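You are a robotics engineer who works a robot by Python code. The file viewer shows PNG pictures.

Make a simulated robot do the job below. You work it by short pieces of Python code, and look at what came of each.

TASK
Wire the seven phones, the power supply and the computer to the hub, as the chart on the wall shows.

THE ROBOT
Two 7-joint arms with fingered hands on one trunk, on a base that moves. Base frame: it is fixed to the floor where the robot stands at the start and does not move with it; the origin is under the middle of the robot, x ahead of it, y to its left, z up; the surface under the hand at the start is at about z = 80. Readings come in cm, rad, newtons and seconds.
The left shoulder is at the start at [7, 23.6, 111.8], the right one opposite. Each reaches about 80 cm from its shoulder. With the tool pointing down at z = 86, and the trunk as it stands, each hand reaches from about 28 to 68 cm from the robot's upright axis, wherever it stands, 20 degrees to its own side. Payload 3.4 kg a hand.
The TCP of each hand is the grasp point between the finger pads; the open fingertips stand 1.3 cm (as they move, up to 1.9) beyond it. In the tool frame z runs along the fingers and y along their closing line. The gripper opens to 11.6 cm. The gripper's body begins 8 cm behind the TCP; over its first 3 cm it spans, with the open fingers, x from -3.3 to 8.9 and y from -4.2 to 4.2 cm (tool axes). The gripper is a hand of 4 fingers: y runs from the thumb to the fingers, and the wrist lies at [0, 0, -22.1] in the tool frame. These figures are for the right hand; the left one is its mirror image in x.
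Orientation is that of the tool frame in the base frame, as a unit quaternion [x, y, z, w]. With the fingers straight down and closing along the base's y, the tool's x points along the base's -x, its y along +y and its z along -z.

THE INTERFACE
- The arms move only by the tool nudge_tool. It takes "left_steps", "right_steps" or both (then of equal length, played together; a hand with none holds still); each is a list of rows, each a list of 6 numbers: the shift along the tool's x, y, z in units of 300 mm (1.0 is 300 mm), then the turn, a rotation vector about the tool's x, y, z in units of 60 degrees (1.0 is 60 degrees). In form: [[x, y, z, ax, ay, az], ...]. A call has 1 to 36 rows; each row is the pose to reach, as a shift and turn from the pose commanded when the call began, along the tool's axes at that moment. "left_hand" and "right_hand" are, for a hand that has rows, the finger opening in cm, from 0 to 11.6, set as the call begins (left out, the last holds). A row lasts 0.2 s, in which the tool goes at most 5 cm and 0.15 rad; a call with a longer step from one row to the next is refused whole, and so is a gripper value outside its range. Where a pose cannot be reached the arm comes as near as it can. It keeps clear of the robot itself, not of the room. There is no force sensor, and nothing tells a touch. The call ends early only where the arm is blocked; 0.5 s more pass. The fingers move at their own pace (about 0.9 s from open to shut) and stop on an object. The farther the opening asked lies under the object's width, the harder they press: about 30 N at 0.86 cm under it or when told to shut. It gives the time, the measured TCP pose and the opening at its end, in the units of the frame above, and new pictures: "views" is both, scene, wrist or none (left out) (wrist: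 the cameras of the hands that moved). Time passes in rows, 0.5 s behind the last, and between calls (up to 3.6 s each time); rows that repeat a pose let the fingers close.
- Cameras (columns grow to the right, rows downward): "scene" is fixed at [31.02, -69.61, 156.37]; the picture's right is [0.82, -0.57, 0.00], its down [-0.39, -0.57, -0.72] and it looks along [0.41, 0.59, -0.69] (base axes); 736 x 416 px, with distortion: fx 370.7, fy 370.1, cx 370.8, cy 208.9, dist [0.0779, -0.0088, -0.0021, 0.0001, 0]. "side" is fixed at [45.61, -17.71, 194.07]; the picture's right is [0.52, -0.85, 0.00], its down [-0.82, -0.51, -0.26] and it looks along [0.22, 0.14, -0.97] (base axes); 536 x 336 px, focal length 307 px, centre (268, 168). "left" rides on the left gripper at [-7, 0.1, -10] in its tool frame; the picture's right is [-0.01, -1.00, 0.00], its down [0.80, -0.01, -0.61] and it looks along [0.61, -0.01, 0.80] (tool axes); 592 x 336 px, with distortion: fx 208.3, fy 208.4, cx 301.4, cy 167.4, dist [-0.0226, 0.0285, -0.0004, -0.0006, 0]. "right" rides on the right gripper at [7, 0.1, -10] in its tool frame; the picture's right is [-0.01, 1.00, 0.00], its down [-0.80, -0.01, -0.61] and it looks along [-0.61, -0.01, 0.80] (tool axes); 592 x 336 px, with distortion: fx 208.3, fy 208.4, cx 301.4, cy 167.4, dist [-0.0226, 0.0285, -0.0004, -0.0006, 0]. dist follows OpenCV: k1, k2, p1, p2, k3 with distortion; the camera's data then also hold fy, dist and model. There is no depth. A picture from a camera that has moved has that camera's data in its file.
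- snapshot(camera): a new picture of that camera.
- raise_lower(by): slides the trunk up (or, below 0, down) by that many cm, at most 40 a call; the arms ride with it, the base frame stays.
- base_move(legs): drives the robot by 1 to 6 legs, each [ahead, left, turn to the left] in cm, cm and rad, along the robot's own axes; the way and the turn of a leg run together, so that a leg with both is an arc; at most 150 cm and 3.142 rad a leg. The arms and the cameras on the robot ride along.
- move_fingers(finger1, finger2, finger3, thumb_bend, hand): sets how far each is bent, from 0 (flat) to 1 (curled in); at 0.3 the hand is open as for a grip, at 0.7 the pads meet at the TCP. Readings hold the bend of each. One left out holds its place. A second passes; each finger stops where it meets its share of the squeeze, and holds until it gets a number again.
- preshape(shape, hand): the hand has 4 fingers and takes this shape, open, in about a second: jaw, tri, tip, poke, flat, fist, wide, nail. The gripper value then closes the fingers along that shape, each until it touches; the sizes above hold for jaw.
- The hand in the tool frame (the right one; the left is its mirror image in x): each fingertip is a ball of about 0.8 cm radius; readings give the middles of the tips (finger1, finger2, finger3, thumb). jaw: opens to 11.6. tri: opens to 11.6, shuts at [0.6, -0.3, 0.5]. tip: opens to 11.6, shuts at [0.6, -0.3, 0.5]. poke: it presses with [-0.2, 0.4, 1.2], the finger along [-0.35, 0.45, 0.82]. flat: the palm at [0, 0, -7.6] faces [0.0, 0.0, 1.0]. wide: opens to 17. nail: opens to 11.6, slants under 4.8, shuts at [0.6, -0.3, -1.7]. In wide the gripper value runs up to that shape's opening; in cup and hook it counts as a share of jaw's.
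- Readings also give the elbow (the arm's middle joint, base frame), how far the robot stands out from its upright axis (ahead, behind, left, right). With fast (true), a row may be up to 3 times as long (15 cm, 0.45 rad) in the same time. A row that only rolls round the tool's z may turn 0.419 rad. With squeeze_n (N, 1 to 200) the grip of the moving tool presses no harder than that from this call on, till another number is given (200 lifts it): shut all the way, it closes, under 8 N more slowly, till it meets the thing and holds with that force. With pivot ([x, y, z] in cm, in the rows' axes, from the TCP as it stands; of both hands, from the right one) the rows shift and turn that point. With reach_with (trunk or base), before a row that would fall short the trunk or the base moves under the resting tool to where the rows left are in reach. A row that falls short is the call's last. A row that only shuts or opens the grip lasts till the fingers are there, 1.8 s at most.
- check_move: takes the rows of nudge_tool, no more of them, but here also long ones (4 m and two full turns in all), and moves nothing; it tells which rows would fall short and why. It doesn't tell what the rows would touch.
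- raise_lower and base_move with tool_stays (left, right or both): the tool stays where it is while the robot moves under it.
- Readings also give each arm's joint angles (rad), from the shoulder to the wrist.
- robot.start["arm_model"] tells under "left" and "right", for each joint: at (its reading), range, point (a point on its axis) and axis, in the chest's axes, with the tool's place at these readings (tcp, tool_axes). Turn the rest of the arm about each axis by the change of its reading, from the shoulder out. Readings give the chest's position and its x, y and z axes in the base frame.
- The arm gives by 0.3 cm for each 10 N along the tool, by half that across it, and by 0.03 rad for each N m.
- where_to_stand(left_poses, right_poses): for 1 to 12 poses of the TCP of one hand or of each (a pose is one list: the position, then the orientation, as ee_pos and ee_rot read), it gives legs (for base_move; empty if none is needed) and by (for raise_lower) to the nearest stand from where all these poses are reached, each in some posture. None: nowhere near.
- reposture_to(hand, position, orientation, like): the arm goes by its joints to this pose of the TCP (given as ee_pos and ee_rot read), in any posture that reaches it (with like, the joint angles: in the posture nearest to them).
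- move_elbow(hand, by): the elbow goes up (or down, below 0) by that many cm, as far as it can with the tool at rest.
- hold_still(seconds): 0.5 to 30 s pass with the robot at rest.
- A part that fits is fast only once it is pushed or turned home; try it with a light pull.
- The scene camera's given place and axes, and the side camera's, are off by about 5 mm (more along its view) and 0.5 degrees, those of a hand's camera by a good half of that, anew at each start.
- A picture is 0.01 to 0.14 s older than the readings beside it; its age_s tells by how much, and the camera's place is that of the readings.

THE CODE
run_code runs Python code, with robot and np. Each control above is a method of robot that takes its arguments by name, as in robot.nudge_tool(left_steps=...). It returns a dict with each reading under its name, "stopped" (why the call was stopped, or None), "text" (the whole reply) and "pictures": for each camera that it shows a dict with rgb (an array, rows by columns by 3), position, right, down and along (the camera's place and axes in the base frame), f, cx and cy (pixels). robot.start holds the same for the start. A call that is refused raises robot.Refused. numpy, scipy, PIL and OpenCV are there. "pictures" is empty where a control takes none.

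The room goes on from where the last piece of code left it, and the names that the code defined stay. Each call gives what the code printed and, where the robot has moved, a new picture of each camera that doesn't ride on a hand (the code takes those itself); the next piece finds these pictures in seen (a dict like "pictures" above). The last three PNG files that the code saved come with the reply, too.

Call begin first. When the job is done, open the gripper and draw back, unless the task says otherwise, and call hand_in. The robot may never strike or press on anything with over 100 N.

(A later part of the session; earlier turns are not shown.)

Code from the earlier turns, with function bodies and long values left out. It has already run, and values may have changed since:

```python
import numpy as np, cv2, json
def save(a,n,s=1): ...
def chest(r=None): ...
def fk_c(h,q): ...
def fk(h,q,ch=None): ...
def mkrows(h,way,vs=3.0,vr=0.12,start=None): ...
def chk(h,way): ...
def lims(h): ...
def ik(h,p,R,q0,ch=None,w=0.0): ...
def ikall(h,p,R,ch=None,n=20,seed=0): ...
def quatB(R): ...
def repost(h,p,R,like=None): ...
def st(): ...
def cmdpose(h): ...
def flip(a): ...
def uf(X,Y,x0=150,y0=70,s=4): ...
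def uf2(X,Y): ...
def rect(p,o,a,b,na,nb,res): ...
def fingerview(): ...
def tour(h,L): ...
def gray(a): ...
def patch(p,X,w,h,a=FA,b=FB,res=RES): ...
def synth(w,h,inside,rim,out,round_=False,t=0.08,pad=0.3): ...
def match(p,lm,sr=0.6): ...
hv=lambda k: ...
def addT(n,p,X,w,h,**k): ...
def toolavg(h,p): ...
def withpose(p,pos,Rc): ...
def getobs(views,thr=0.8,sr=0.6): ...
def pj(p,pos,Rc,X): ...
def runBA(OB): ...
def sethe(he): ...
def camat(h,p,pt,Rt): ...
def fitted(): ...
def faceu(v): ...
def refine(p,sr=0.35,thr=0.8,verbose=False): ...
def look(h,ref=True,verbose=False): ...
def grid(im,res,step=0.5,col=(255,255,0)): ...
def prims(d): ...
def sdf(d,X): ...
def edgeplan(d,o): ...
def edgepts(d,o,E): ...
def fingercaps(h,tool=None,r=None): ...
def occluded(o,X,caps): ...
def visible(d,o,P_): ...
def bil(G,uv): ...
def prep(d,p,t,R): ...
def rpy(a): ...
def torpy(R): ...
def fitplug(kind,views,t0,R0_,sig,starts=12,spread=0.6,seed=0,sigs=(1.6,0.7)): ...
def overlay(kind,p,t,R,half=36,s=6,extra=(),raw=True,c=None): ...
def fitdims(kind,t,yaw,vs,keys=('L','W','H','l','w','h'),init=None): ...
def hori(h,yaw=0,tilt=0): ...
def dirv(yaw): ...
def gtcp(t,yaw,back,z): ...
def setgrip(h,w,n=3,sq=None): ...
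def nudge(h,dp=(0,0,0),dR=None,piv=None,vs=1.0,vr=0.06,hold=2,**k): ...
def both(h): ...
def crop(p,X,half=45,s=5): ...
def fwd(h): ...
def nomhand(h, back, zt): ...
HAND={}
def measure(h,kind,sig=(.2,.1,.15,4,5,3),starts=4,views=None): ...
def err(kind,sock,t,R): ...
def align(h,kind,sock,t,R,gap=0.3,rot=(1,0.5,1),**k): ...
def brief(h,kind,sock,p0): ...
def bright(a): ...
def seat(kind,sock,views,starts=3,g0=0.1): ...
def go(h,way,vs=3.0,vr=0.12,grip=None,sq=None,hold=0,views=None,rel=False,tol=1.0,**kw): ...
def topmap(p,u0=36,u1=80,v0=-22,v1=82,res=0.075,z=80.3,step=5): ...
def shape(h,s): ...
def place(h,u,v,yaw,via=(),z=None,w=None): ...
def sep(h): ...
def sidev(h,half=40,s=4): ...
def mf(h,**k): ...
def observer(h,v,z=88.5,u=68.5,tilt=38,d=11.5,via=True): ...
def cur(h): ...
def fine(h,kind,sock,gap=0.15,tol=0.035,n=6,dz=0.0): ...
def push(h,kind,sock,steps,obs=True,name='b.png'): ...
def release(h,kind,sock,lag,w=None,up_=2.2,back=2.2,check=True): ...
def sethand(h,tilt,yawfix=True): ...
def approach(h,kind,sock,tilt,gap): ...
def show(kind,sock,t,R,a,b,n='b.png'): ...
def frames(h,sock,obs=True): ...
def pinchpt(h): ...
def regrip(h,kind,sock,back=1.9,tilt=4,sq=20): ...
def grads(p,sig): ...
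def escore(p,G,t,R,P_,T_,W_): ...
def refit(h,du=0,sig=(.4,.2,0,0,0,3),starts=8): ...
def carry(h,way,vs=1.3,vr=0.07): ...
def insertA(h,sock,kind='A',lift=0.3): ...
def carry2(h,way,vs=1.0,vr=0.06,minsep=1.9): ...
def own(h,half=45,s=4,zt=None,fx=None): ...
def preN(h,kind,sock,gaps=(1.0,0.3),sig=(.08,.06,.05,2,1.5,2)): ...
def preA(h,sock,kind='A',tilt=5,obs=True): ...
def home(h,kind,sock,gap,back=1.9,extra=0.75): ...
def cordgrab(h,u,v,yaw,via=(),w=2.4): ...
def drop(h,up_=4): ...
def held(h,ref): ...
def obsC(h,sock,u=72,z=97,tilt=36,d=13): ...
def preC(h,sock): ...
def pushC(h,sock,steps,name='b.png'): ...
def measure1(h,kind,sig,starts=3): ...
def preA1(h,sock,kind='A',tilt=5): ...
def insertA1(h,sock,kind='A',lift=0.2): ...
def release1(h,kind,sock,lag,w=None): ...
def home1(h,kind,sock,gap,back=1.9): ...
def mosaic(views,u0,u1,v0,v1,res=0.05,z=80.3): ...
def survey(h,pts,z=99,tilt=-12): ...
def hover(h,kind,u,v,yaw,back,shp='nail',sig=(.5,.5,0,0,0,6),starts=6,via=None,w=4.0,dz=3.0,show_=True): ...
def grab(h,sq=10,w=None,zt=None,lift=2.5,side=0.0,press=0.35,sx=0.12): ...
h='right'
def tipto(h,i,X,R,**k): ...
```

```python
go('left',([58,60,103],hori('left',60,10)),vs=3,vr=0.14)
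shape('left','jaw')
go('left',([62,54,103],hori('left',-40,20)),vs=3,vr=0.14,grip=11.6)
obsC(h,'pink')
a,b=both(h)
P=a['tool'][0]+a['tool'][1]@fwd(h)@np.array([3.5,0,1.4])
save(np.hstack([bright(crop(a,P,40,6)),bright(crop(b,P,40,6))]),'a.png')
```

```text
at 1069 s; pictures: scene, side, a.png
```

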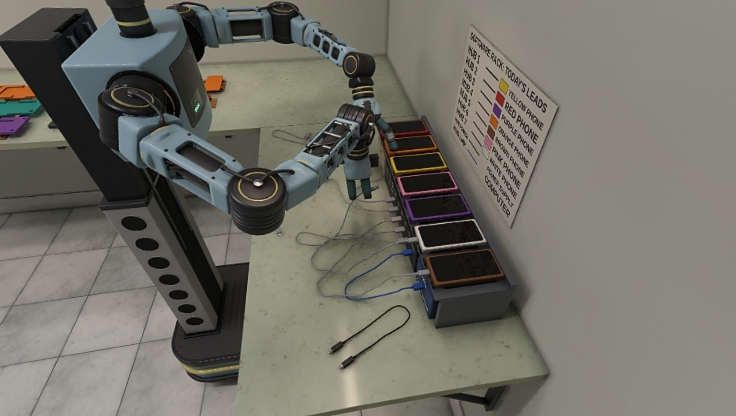

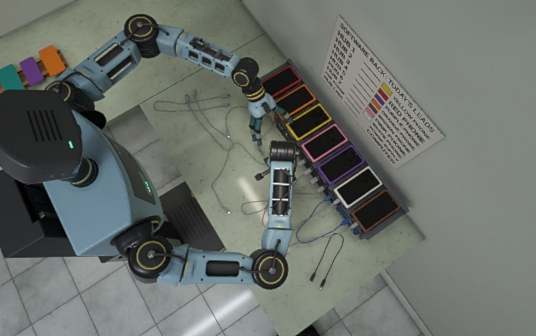

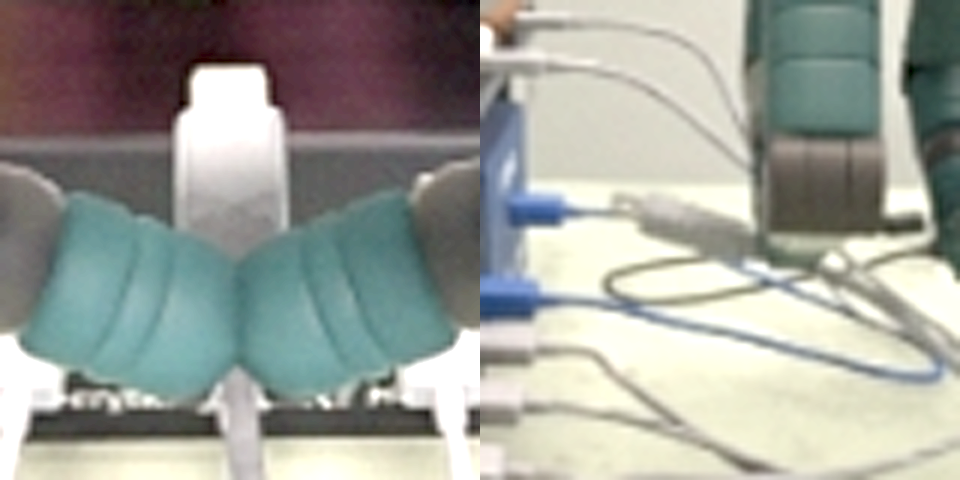

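```python
F=fwd(h);HAND[h]=(F@np.array([4.8,0,1.9]),F@rpy([0,-18,0]))
t,R,a,b=measure(h,'C',sig=(.15,.08,.2,3,5,3),starts=6)
i1=np.hstack([overlay('C',a,t,R,half=30,s=5),overlay('C',b,t,R,half=25,s=6)])
tilt=torpy(F.T@HAND[h][1])[1]
approach(h,'C','pink',max(tilt,-22),2.0)
t,R,a,b=measure(h,'C',sig=(.1,.08,.12,3,3,3),starts=4)
save(np.vstack([i1,np.hstack([overlay('C',a,t,R,half=30,s=5),overlay('C',b,t,R,half=25,s=6)])]),'a.png');st()
```

```text
plug [71.402 23.816 93.342] rpy [  1.429 -18.189   1.217] inhand [4.915 0.017 1.886] [  1.028 -18.01    1.317] score 350 n 8 5
plug [75.005 23.752 92.847] rpy [ 3.103 -2.952  0.708] inhand [4.811 0.021 1.996] [  3.465 -20.921   1.545] score 353 n 4 4
left [72.057 36.746 96.88 ] rpy [-0.168 35.907 94.23 ] q [1.527, 0.435, -1.677, 1.408, 1.918, -0.909, -2.232] w 11.52
right [69.794 23.849 92.36 ] rpy [-0.893 17.992 -1.144] q [1.283, 0.431, -1.29, 1.124, 1.449, -1.848, -0.881] w 0.0
chest [ 18.77   40.717 120.35 ] t 1077.0
at 1079 s; pictures: scene, side, a.png
```

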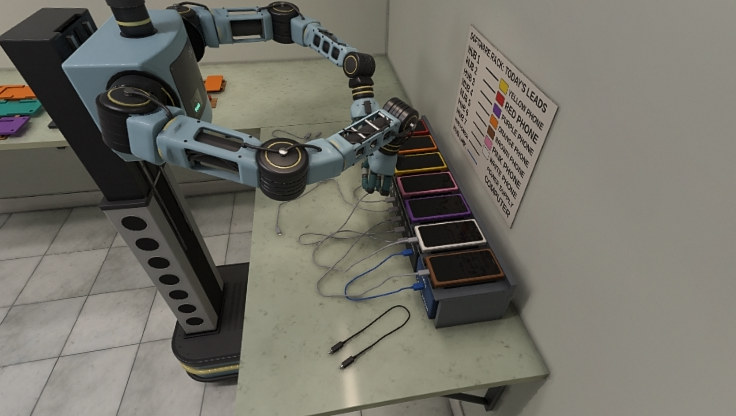

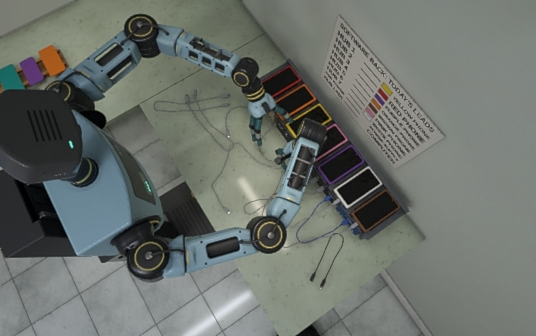

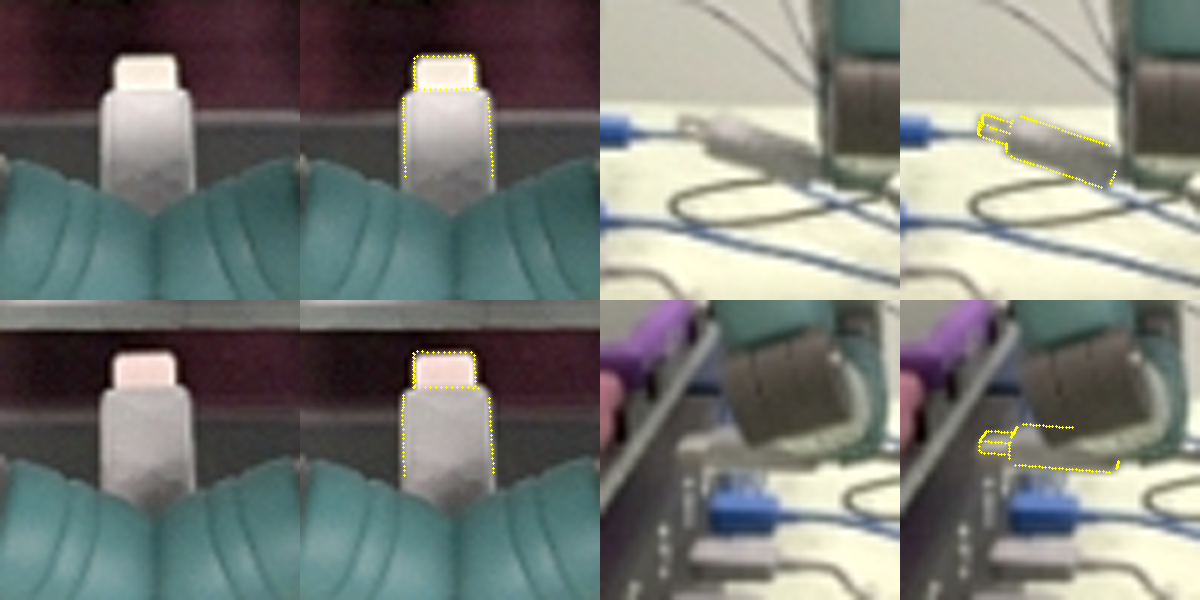

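```python
def preN(h,kind,sock,gaps=(1.0,0.3),sig=(.08,.06,.05,2,1.5,2),lo=-23):
    for g in gaps:
        tilt=torpy(fwd(h).T@HAND[h][1])[1]
        approach(h,kind,sock,float(np.clip(tilt,lo,12)),g)
        t,R,a,b=measure(h,kind,sig=sig,starts=3)
    print(err(kind,sock,t,R));show(kind,sock,t,R,a,b)
preN(h,'C','pink',gaps=(0.8,0.3),sig=(.07,.05,.07,1.5,1.5,1.5))
```

```text
plug [76.12  23.788 92.69 ] rpy [ 1.631 -0.117  1.234] inhand [4.808 0.02  2.   ] [  3.274 -21.251   1.689] score 315 n 3 4
plug [76.664 23.737 92.687] rpy [ 2.07  -0.118  0.728] inhand [4.768 0.022 1.976] [  3.738 -21.463   1.556] score 270 n 2 4
[-0.346  0.005  0.004]
at 1090 s; pictures: scene, side, b.png
```

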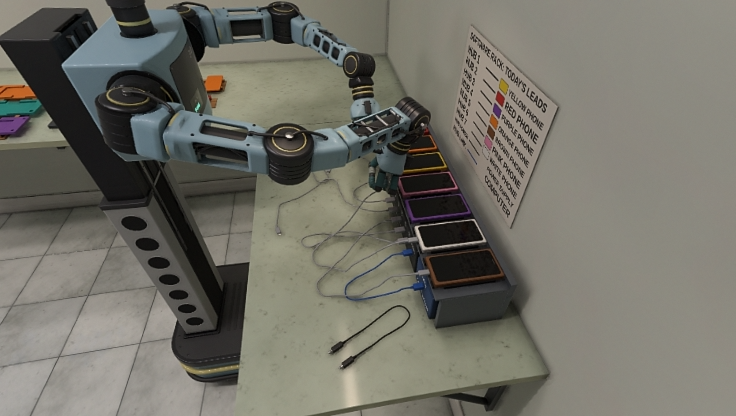

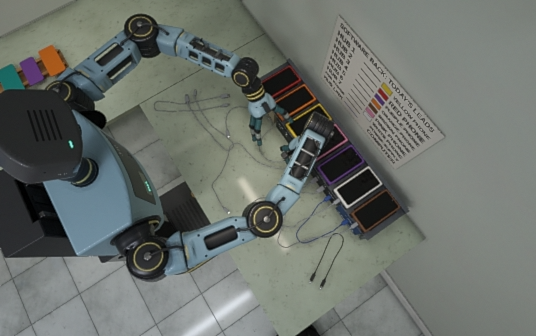

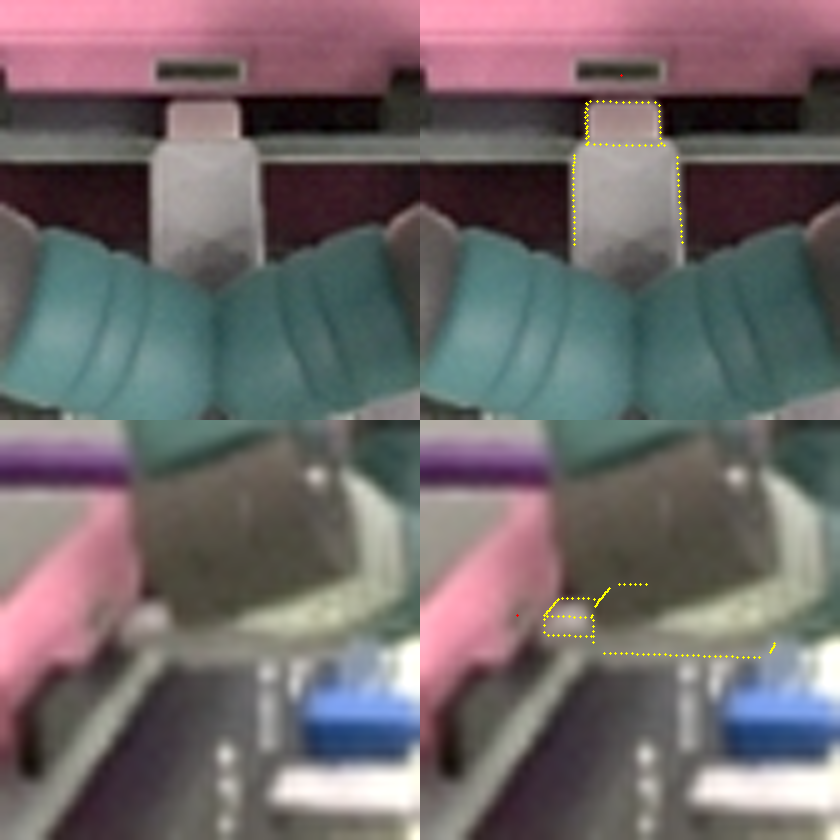

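```python
pushC(h,'pink',[[0.25,0.035,0],0.2,0.3,0.35,0.35])
```

```text
gap(no slip) 0.90 lag 0.05 [ 0.013 -0.011] 1
gap(no slip) 0.77 lag 0.13 [-0.039  0.028] 1
gap(no slip) 0.53 lag 0.18 [ 0.068 -0.03 ] 2
gap(no slip) 0.28 lag 0.28 [ 0.01  -0.103] 2
gap(no slip) -0.08 lag 0.28 [0.04  0.029] 2
at 1105 s; pictures: scene, side, b.png
```

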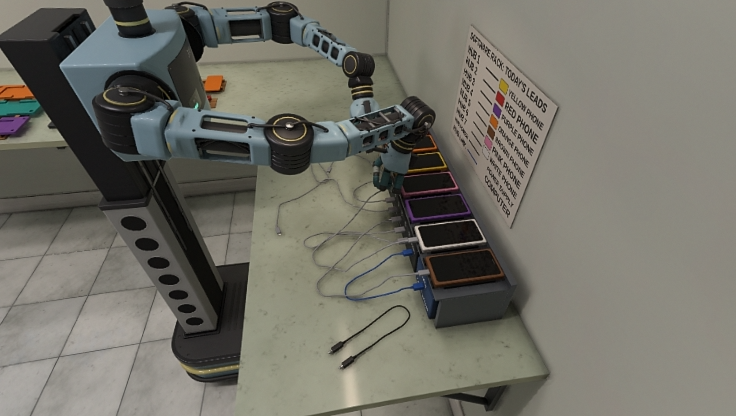

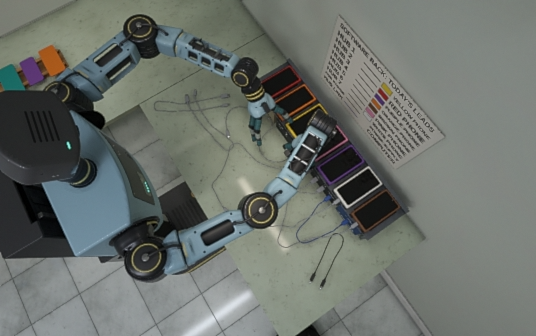

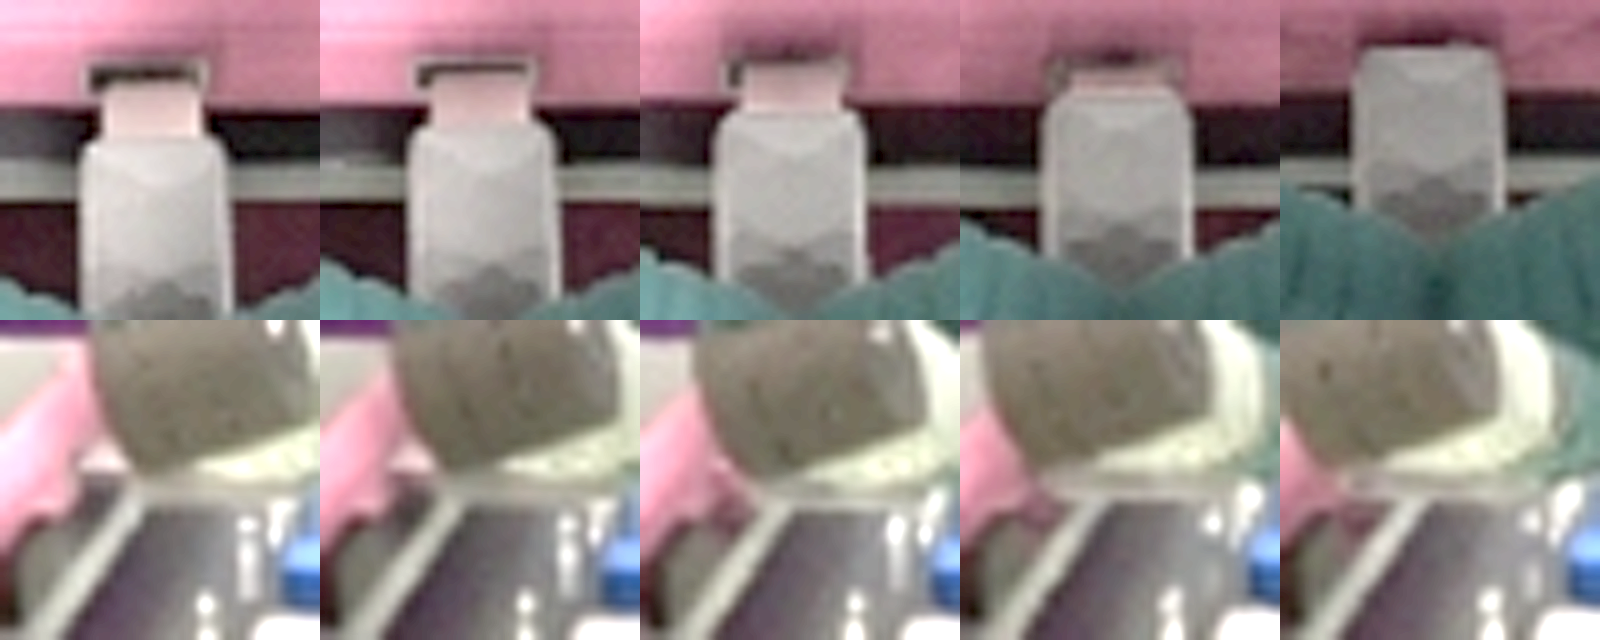

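```python
nudge(h,[0.35,0,0],vs=0.15,tol=2)
release(h,'C','pink',0.55,w=2.2,back=1.0)
```

```text
pink gap -0.05 [-0.002 -0.004] [ 0.221 -2.197  0.079] 233
at 1114 s; pictures: scene, side, b.png
```

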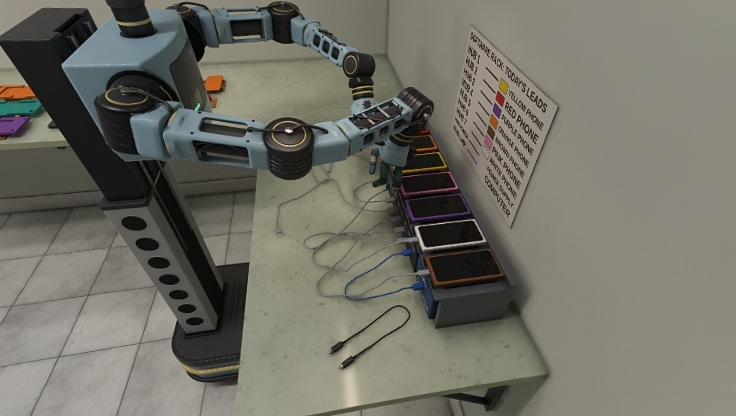

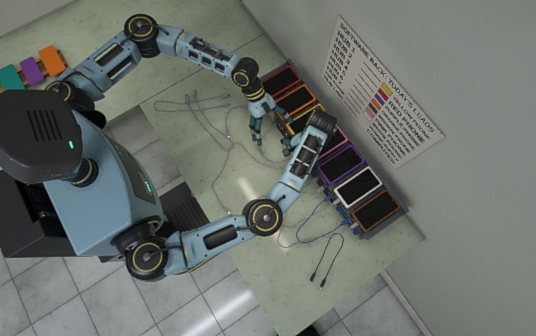

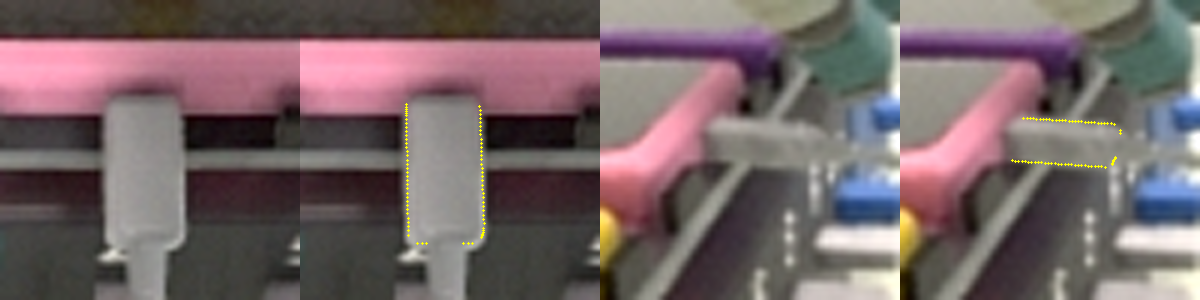

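```python
go('left',[([66,50,103],hori('left',-70,25)),([58,68,104],hori('left',-20,5))])
go(h,[([66,23.7,100],hori(h,0,-12))],vs=2)
vs=survey(h,[(58,10),(58,28),(50,28),(50,44),(62,44)],z=100)
save(mosaic(vs,37,80,-8,70,0.06),'a.png')
```

```text
at 1130 s; pictures: scene, side, a.png
```

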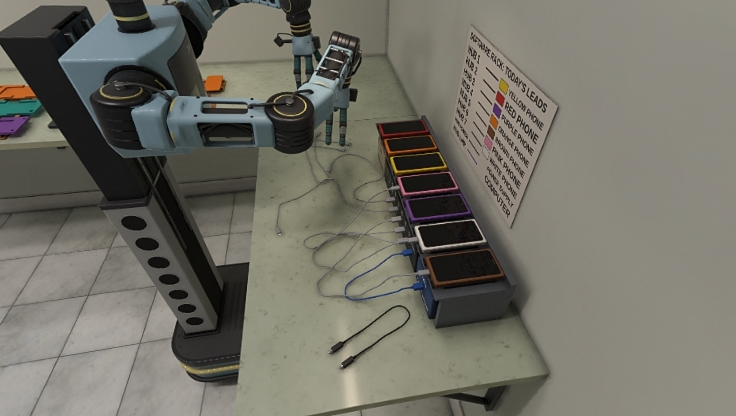

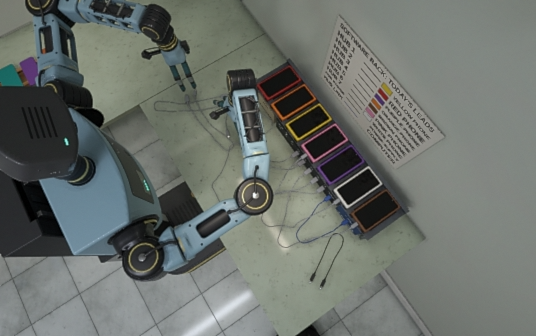

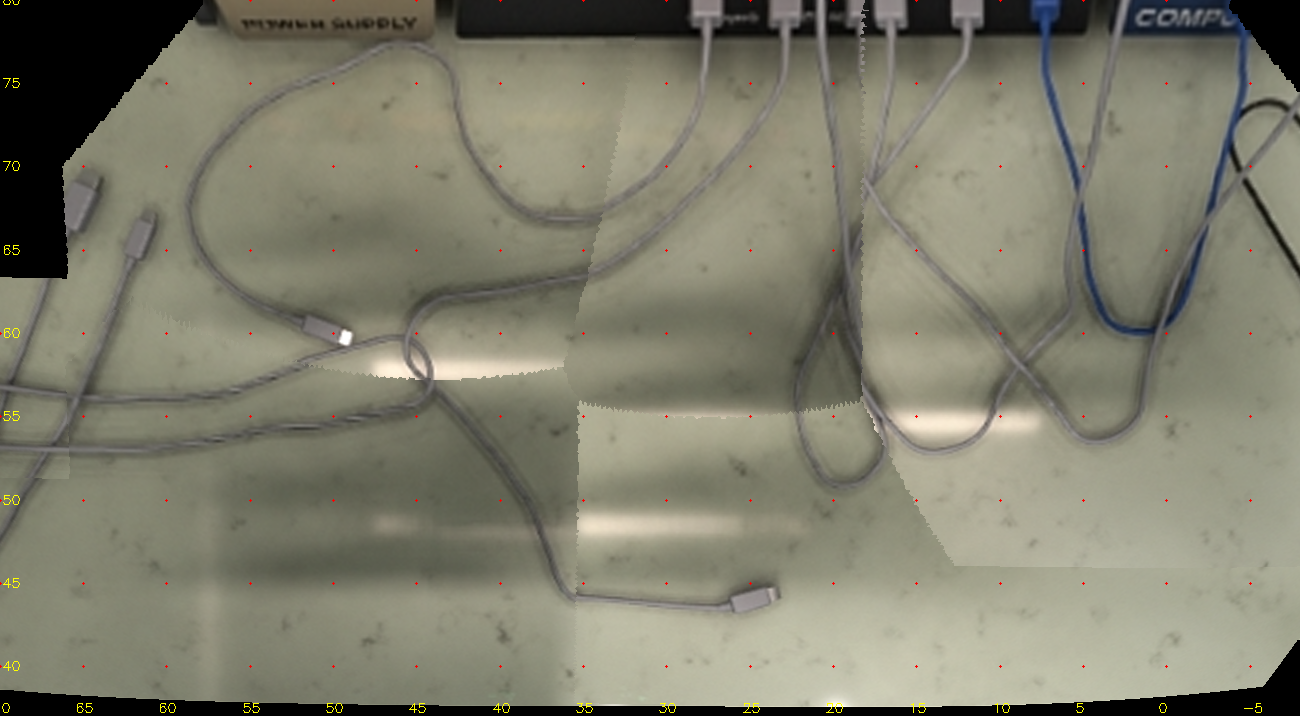

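```python
go('left',[([52,76,104],hori('left',-20,5))])
way=[([58,46,95],hori(h,-55)),([60.5,52,90],hori(h,-106))]
print(chk(h,way+[([61,54.2,79.2],hori(h,-108))]))
hover(h,'C',59.8,49.6,-108,2.9,w=3.0,via=way);st()
```

```text
every row is in reach
right fingertips at the last pose, as now bent (base frame): [[86.5, 18.1, 80.7], [83.9, 15.4, 80.6], [70.2, 28.3, 80.5], [72.8, 31.0, 80.5]]
found [59.809 49.594 80.295] -109.8 scores [103, 114, 118, 111, 111] n 4
left [ 52.021  75.982 103.97 ] rpy [  0.231   4.816 159.888] q [1.976, 1.728, -1.754, 2.342, 1.656, -1.686, -1.29] w 11.52
right [61.379 54.261 82.03 ] rpy [   0.165   -0.196 -107.976] q [1.157, -0.272, -1.609, 0.923, 1.199, -1.395, 1.545] w 2.94
chest [ 18.637  41.097 121.   ] t 1137.3
at 1137 s; pictures: scene, side, a.png
```

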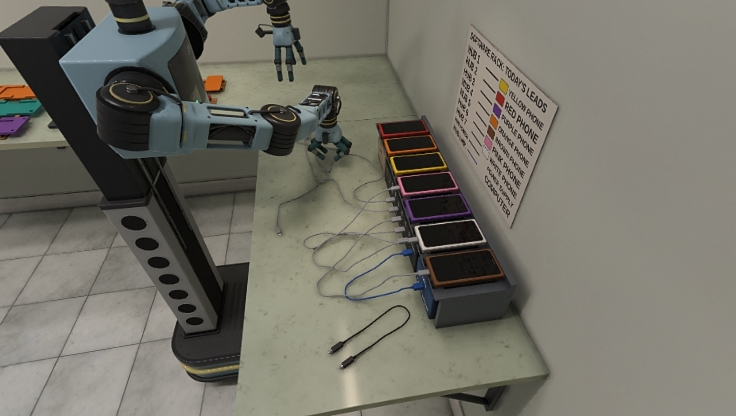

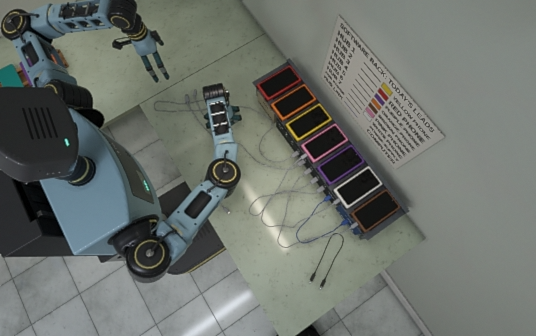

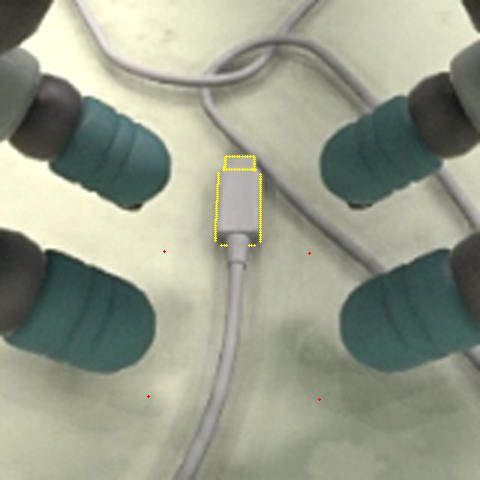

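```python
grab(h,sq=10,lift=2.5,w=1.9)
```

```text
refit [0.092 0.046 0.   ] 0.2
down [ 0.09   0.096 -0.087]
sep (1.25, 1.27) (1.21, 1.27)
at 1144 s; pictures: scene, side, a.png
```

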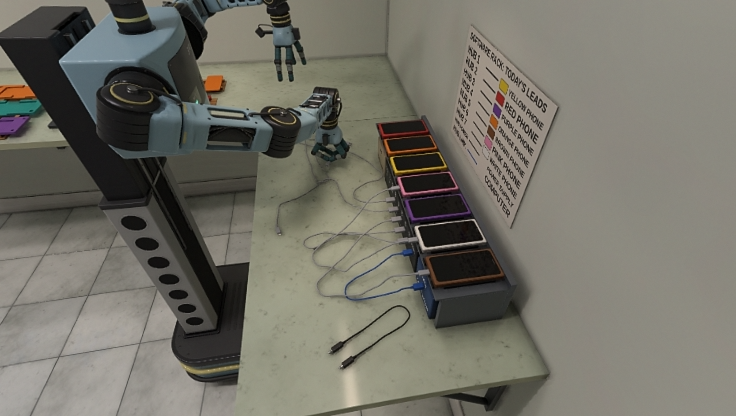

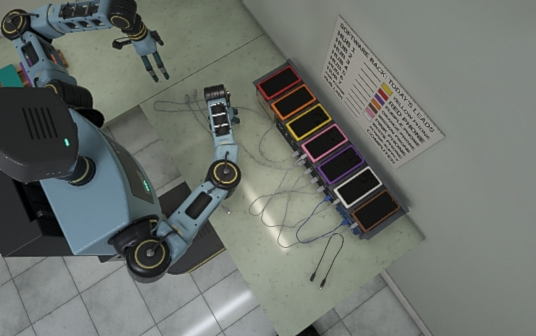

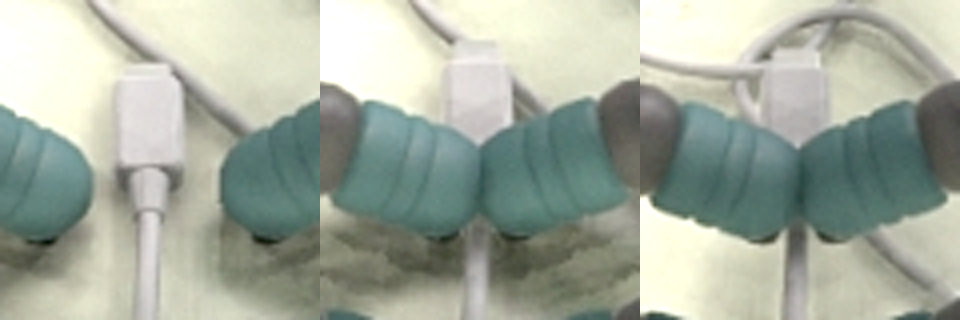

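```python
carry2(h,[([54,44,86],-108),([47,30,87],-100),([44,15,88],-85),([45,2,89],-60),([52,6,91],-25)],vs=1.3,minsep=0)
```

```text
[54, 44, 86] (1.22, 1.27)
[47, 30, 87] (1.31, 1.27)
Traceback (most recent call last):
  File "code132", line 1, in <module>
    carry2(h,[([54,44,86],-108),([47,30,87],-100),([44,15,88],-85),([45,2,89],-60),([52,6,91],-25)],vs=1.3,minsep=0)
    ~~~~~~^^^^^^^^^^^^^^^^^^^^^^^^^^^^^^^^^^^^^^^^^^^^^^^^^^^^^^^^^^^^^^^^^^^^^^^^^^^^^^^^^^^^^^^^^^^^^^^^^^^^^^^^^^
  File "code74", line 5, in carry2
    go(h,(p,hori(h,y)),vs=vs,vr=vr);ims.append(own(h,40));print(p,sep(h))
    ~~^^^^^^^^^^^^^^^^^^^^^^^^^^^^^
  File "code33", line 15, in go
    raise RuntimeError('%s off by %.2f cm %.3f rad; %s'%(h,e,er,[l for l in r['text'].split('\n') if 'short' in l or 'block' in l or h+'_joint' in l]))
RuntimeError: right off by 5.96 cm 0.099 rad; ['right_joint angles: [1.213, 1.206, -1.723, 2.512, 1.098, -1.405, 1.361]', 'right hand out of reach, approached as far as the arm can: row 8 (row 8: joint 4 at its end (1 is at the shoulder); short by 0.7 cm and 0.017 rad)']
at 1152 s; pictures: scene, side
```

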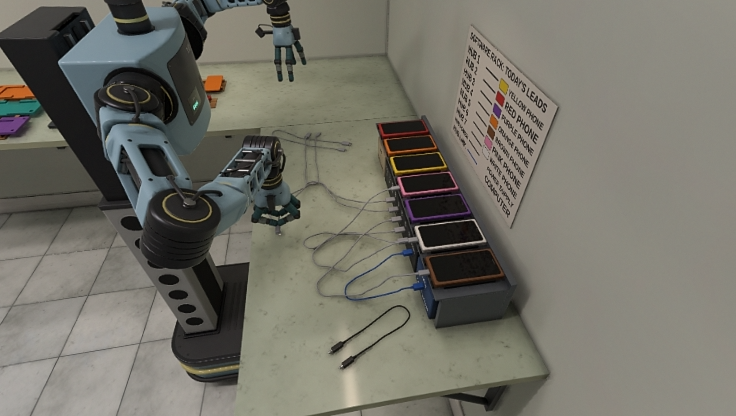

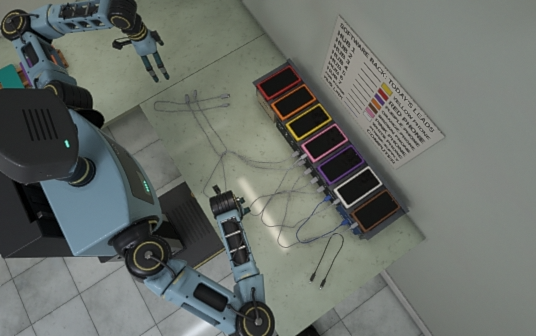

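```python
carry2(h,[([48,14,88],-80),([48,3,89],-55),([54,8,91.5],-22),([60,13,92],0),([66.5,14.35,91.5],0)],vs=1.3,minsep=0)
```

```text
[48, 14, 88] (1.31, 1.27)
[48, 3, 89] (1.31, 1.27)
[54, 8, 91.5] (1.31, 1.27)
[60, 13, 92] (1.31, 1.27)
[66.5, 14.35, 91.5] (1.13, 1.06)
at 1163 s; pictures: scene, side, a.png
```

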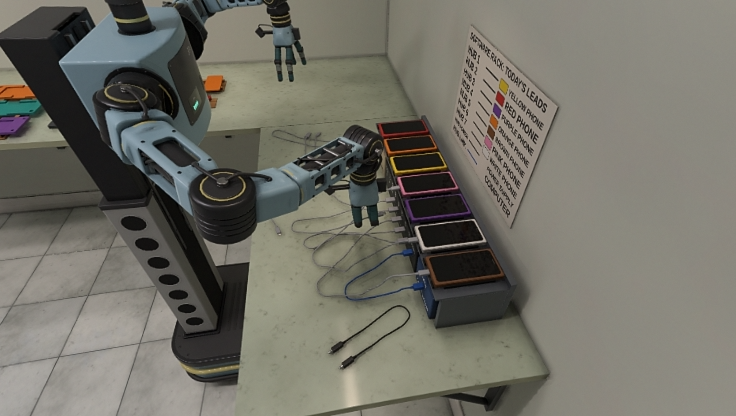

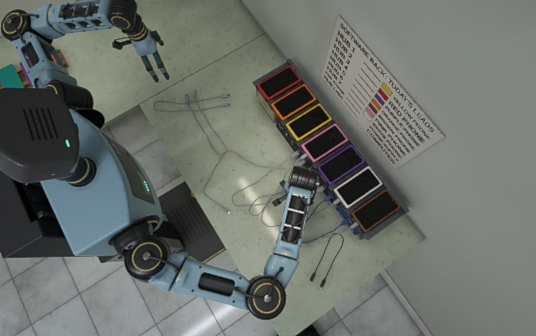

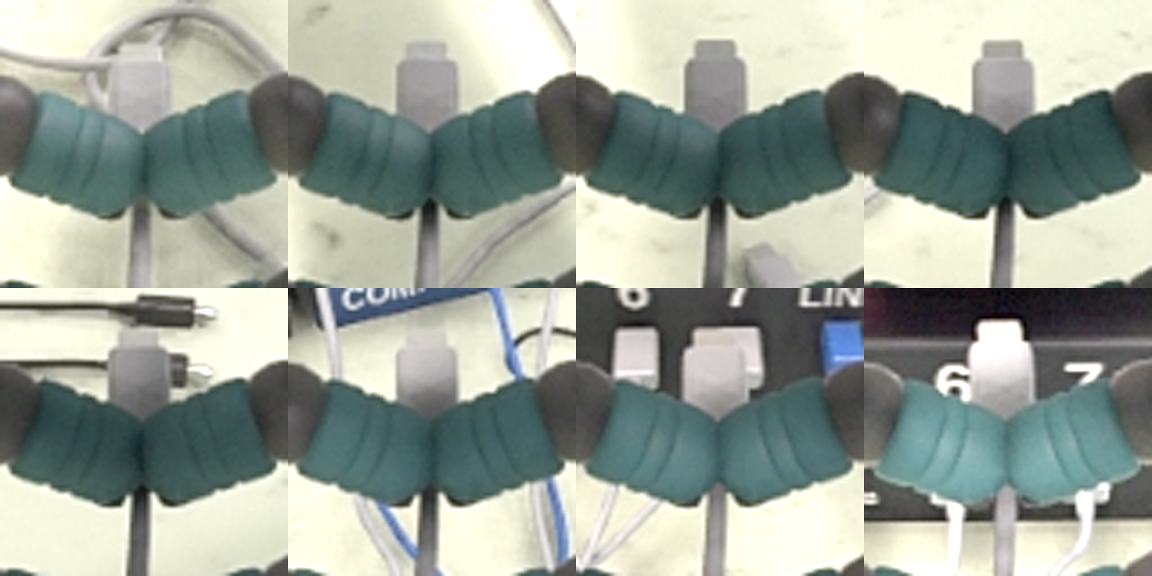

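```python
go('left',([60,56,104],hori('left',-50,20)),vs=3,vr=0.14)
obsC(h,'purple',z=97.5,d=14)
def preC2(h,sock,p0=-12):
    F=fwd(h);HAND[h]=(F@np.array([4.87,0,1.0-p0*0.048]),F@rpy([0,p0,0]))
    t,R,a,b=measure(h,'C',sig=(.15,.08,.2,3,5,3),starts=6)
    i1=np.hstack([overlay('C',a,t,R,half=30,s=5),overlay('C',b,t,R,half=25,s=6)])
    approach(h,'C',sock,max(torpy(F.T@HAND[h][1])[1],-22),2.0)
    t,R,a,b=measure(h,'C',sig=(.1,.08,.12,3,3,3),starts=4)
    save(np.vstack([i1,np.hstack([overlay('C',a,t,R,half=30,s=5),overlay('C',b,t,R,half=25,s=6)])]),'a.png')
preC2(h,'purple');st()
```

```text
plug [71.502 14.291 92.887] rpy [  0.825 -11.877   2.924] inhand [4.898 0.046 1.576] [  0.528 -12.232   2.657] score 300 n 11 1
plug [74.921 14.418 92.807] rpy [ 2.202 -2.363 -0.093] inhand [4.9   0.058 1.577] [  2.02  -14.174   2.67 ] score 328 n 6 2
left [71.876 28.291 97.67 ] rpy [ 0.13  36.316 93.793] q [1.466, 0.171, -1.609, 1.19, 1.84, -0.929, -2.175] w 11.52
right [69.736 14.567 92.38 ] rpy [-0.353 11.864 -2.869] q [1.342, 0.726, -1.449, 1.3, 1.524, -1.667, -0.96] w 0.01
chest [ 18.758  40.601 121.52 ] t 1171.3
at 1171 s; pictures: scene, side, a.png
```

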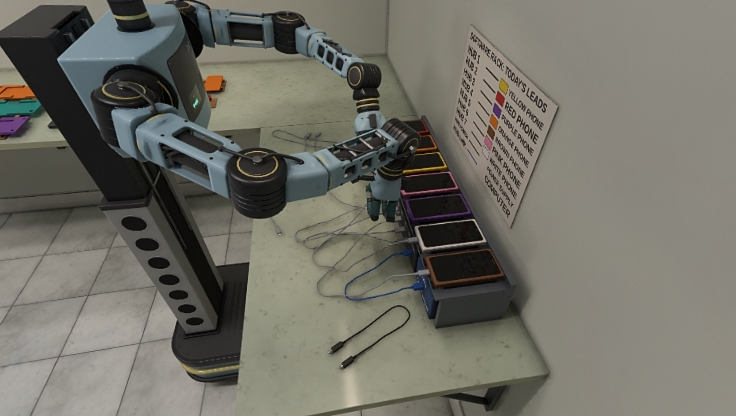

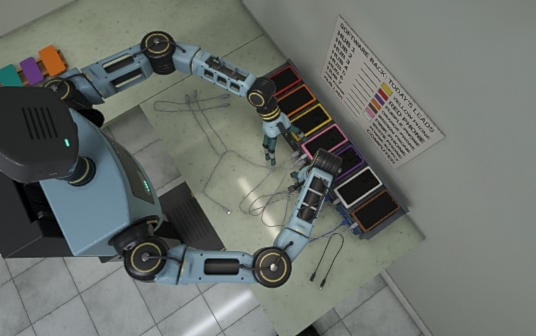

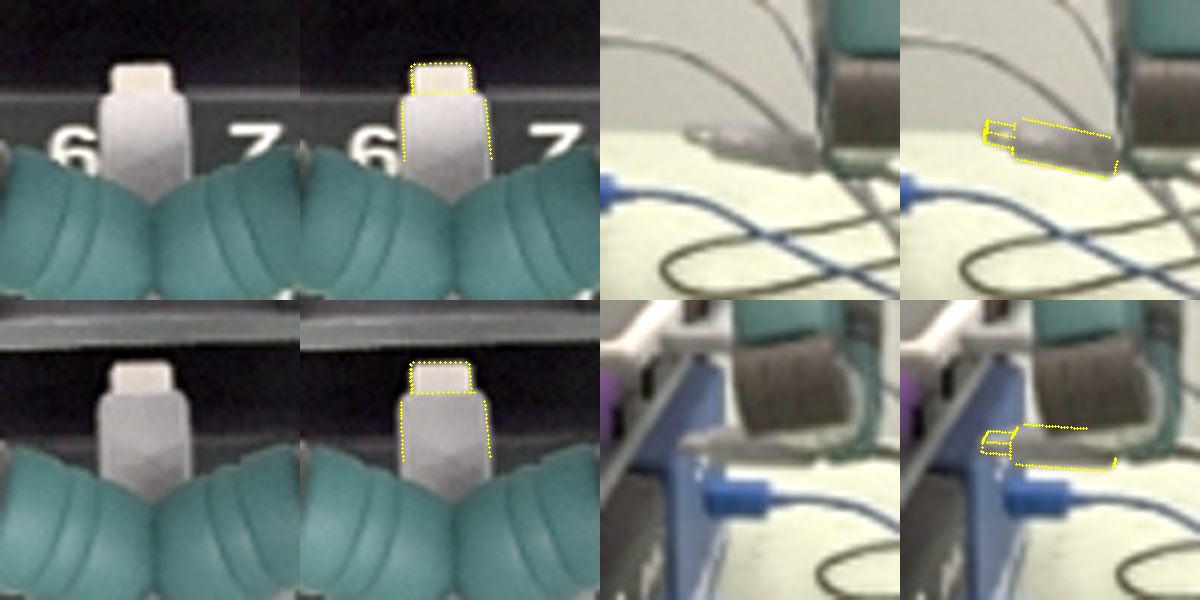

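```python
preN(h,'C','purple',gaps=(0.8,0.3),sig=(.07,.05,.07,1.5,1.5,1.5))
```

```text
plug [76.311 14.461 92.653] rpy [ 1.347 -1.127  0.511] inhand [4.844 0.054 1.61 ] [  2.199 -15.634   2.516] score 279 n 5 3
plug [76.75  14.274 92.768] rpy [ 2.404 -1.825  0.329] inhand [4.854 0.058 1.688] [  3.08  -17.453   2.397] score 246 n 3 3
[-0.298 -0.069  0.104]
at 1173 s; pictures: scene, side, b.png
```

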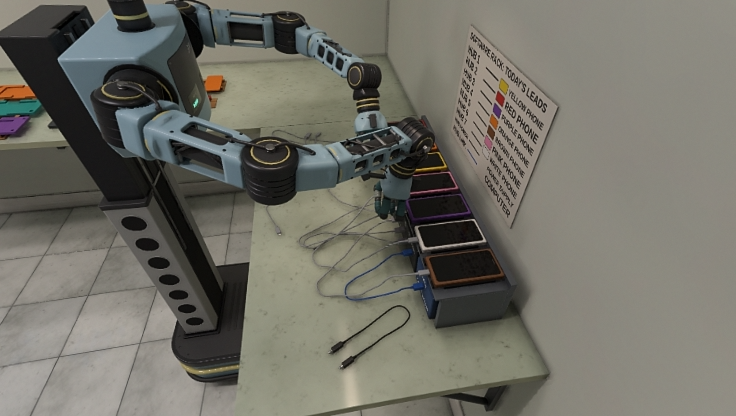

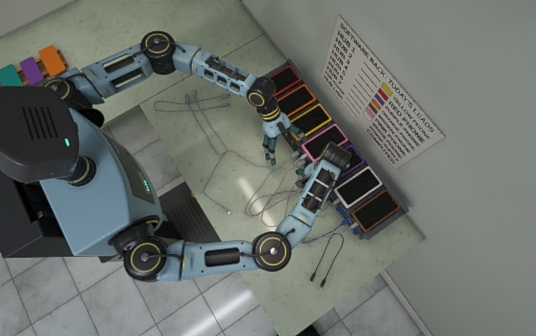

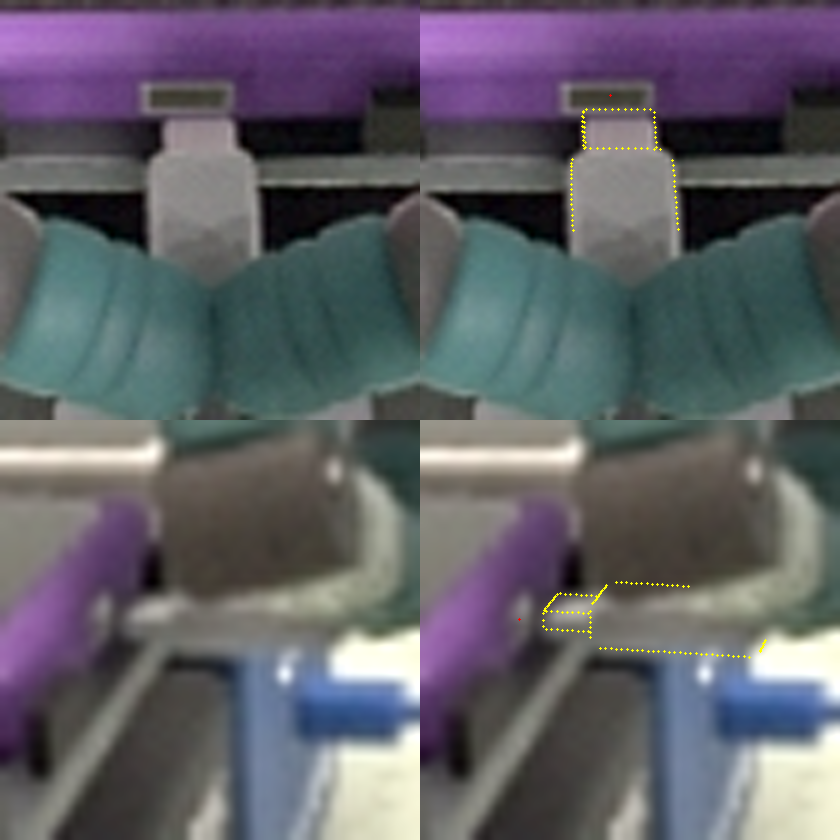

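```python
pushC(h,'purple',[[0.15,0.11,-0.03],0.2])
```

```text
gap(no slip) 0.98 lag 0.09 [0.035 0.148] 2
gap(no slip) 0.80 lag 0.11 [0.091 0.075] 5
at 1175 s; pictures: scene, side, b.png
```

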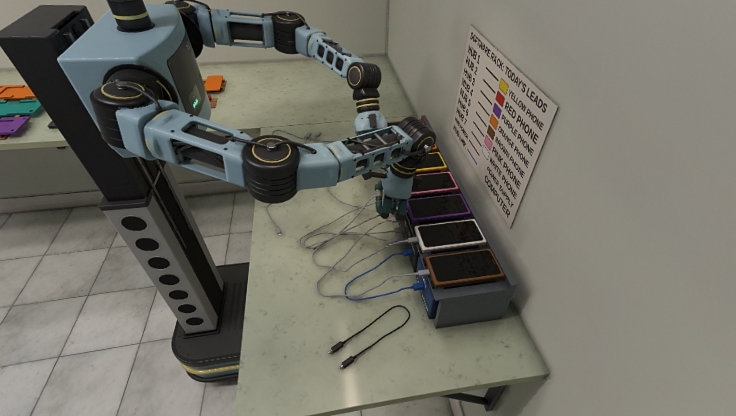

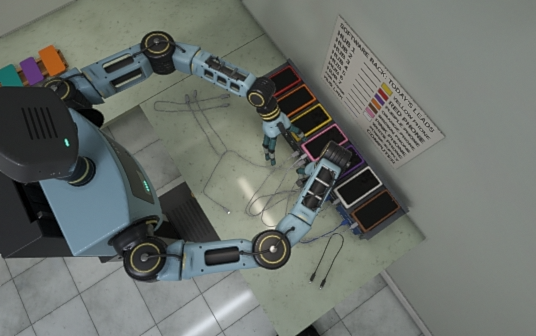

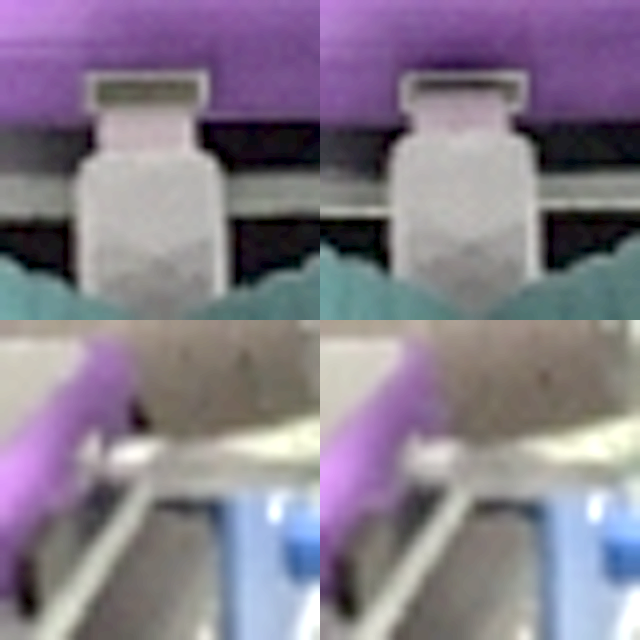

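```python
pushC(h,'purple',[[0.25,-0.03,-0.02],0.3,0.3,0.3])
```

```text
gap(no slip) 0.59 lag 0.04 [0.063 0.12 ] 4
gap(no slip) 0.41 lag 0.16 [-0.009  0.079] 4
gap(no slip) 0.09 lag 0.14 [0.031 0.017] 4
gap(no slip) -0.06 lag 0.29 [-0.024  0.048] 4
at 1179 s; pictures: scene, side, b.png
```

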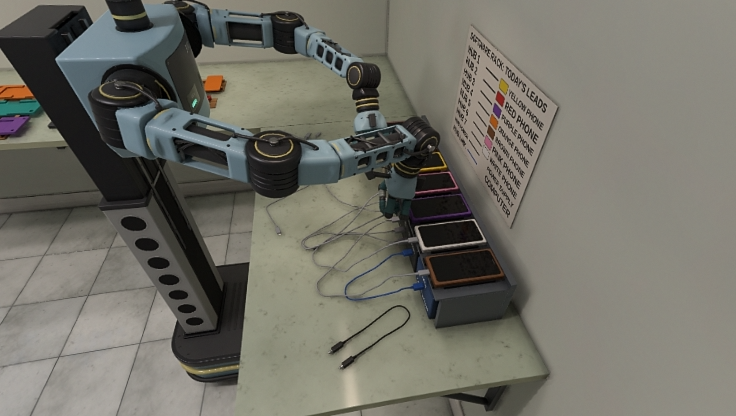

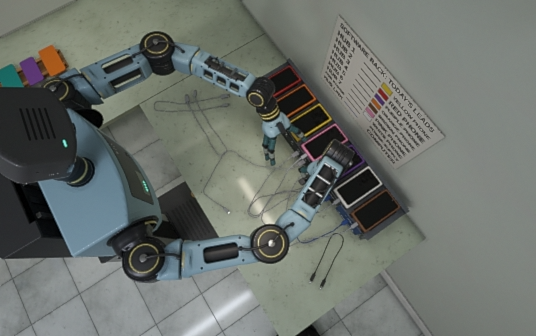

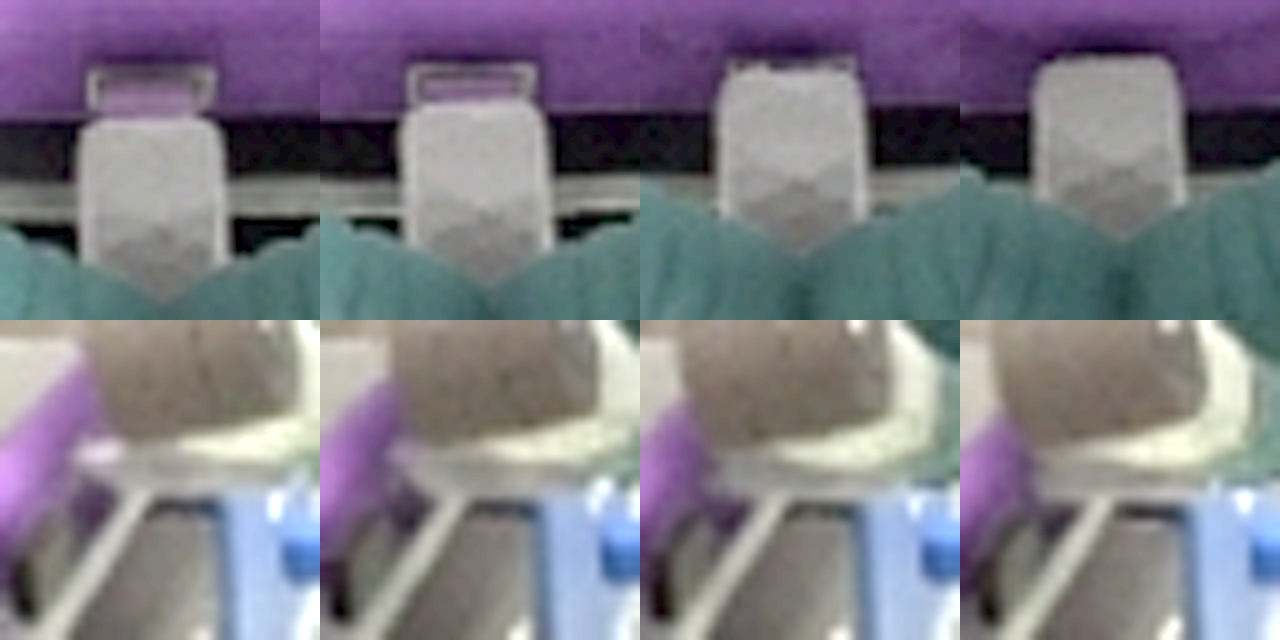

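```python
nudge(h,[0.35,0,0],vs=0.15,tol=2)
release(h,'C','purple',0.55,w=2.2,back=1.0)
```

```text
purple gap 0.02 [0.021 0.009] [ 0.317 -1.806 -1.053] 244
at 1184 s; pictures: scene, side, b.png
```

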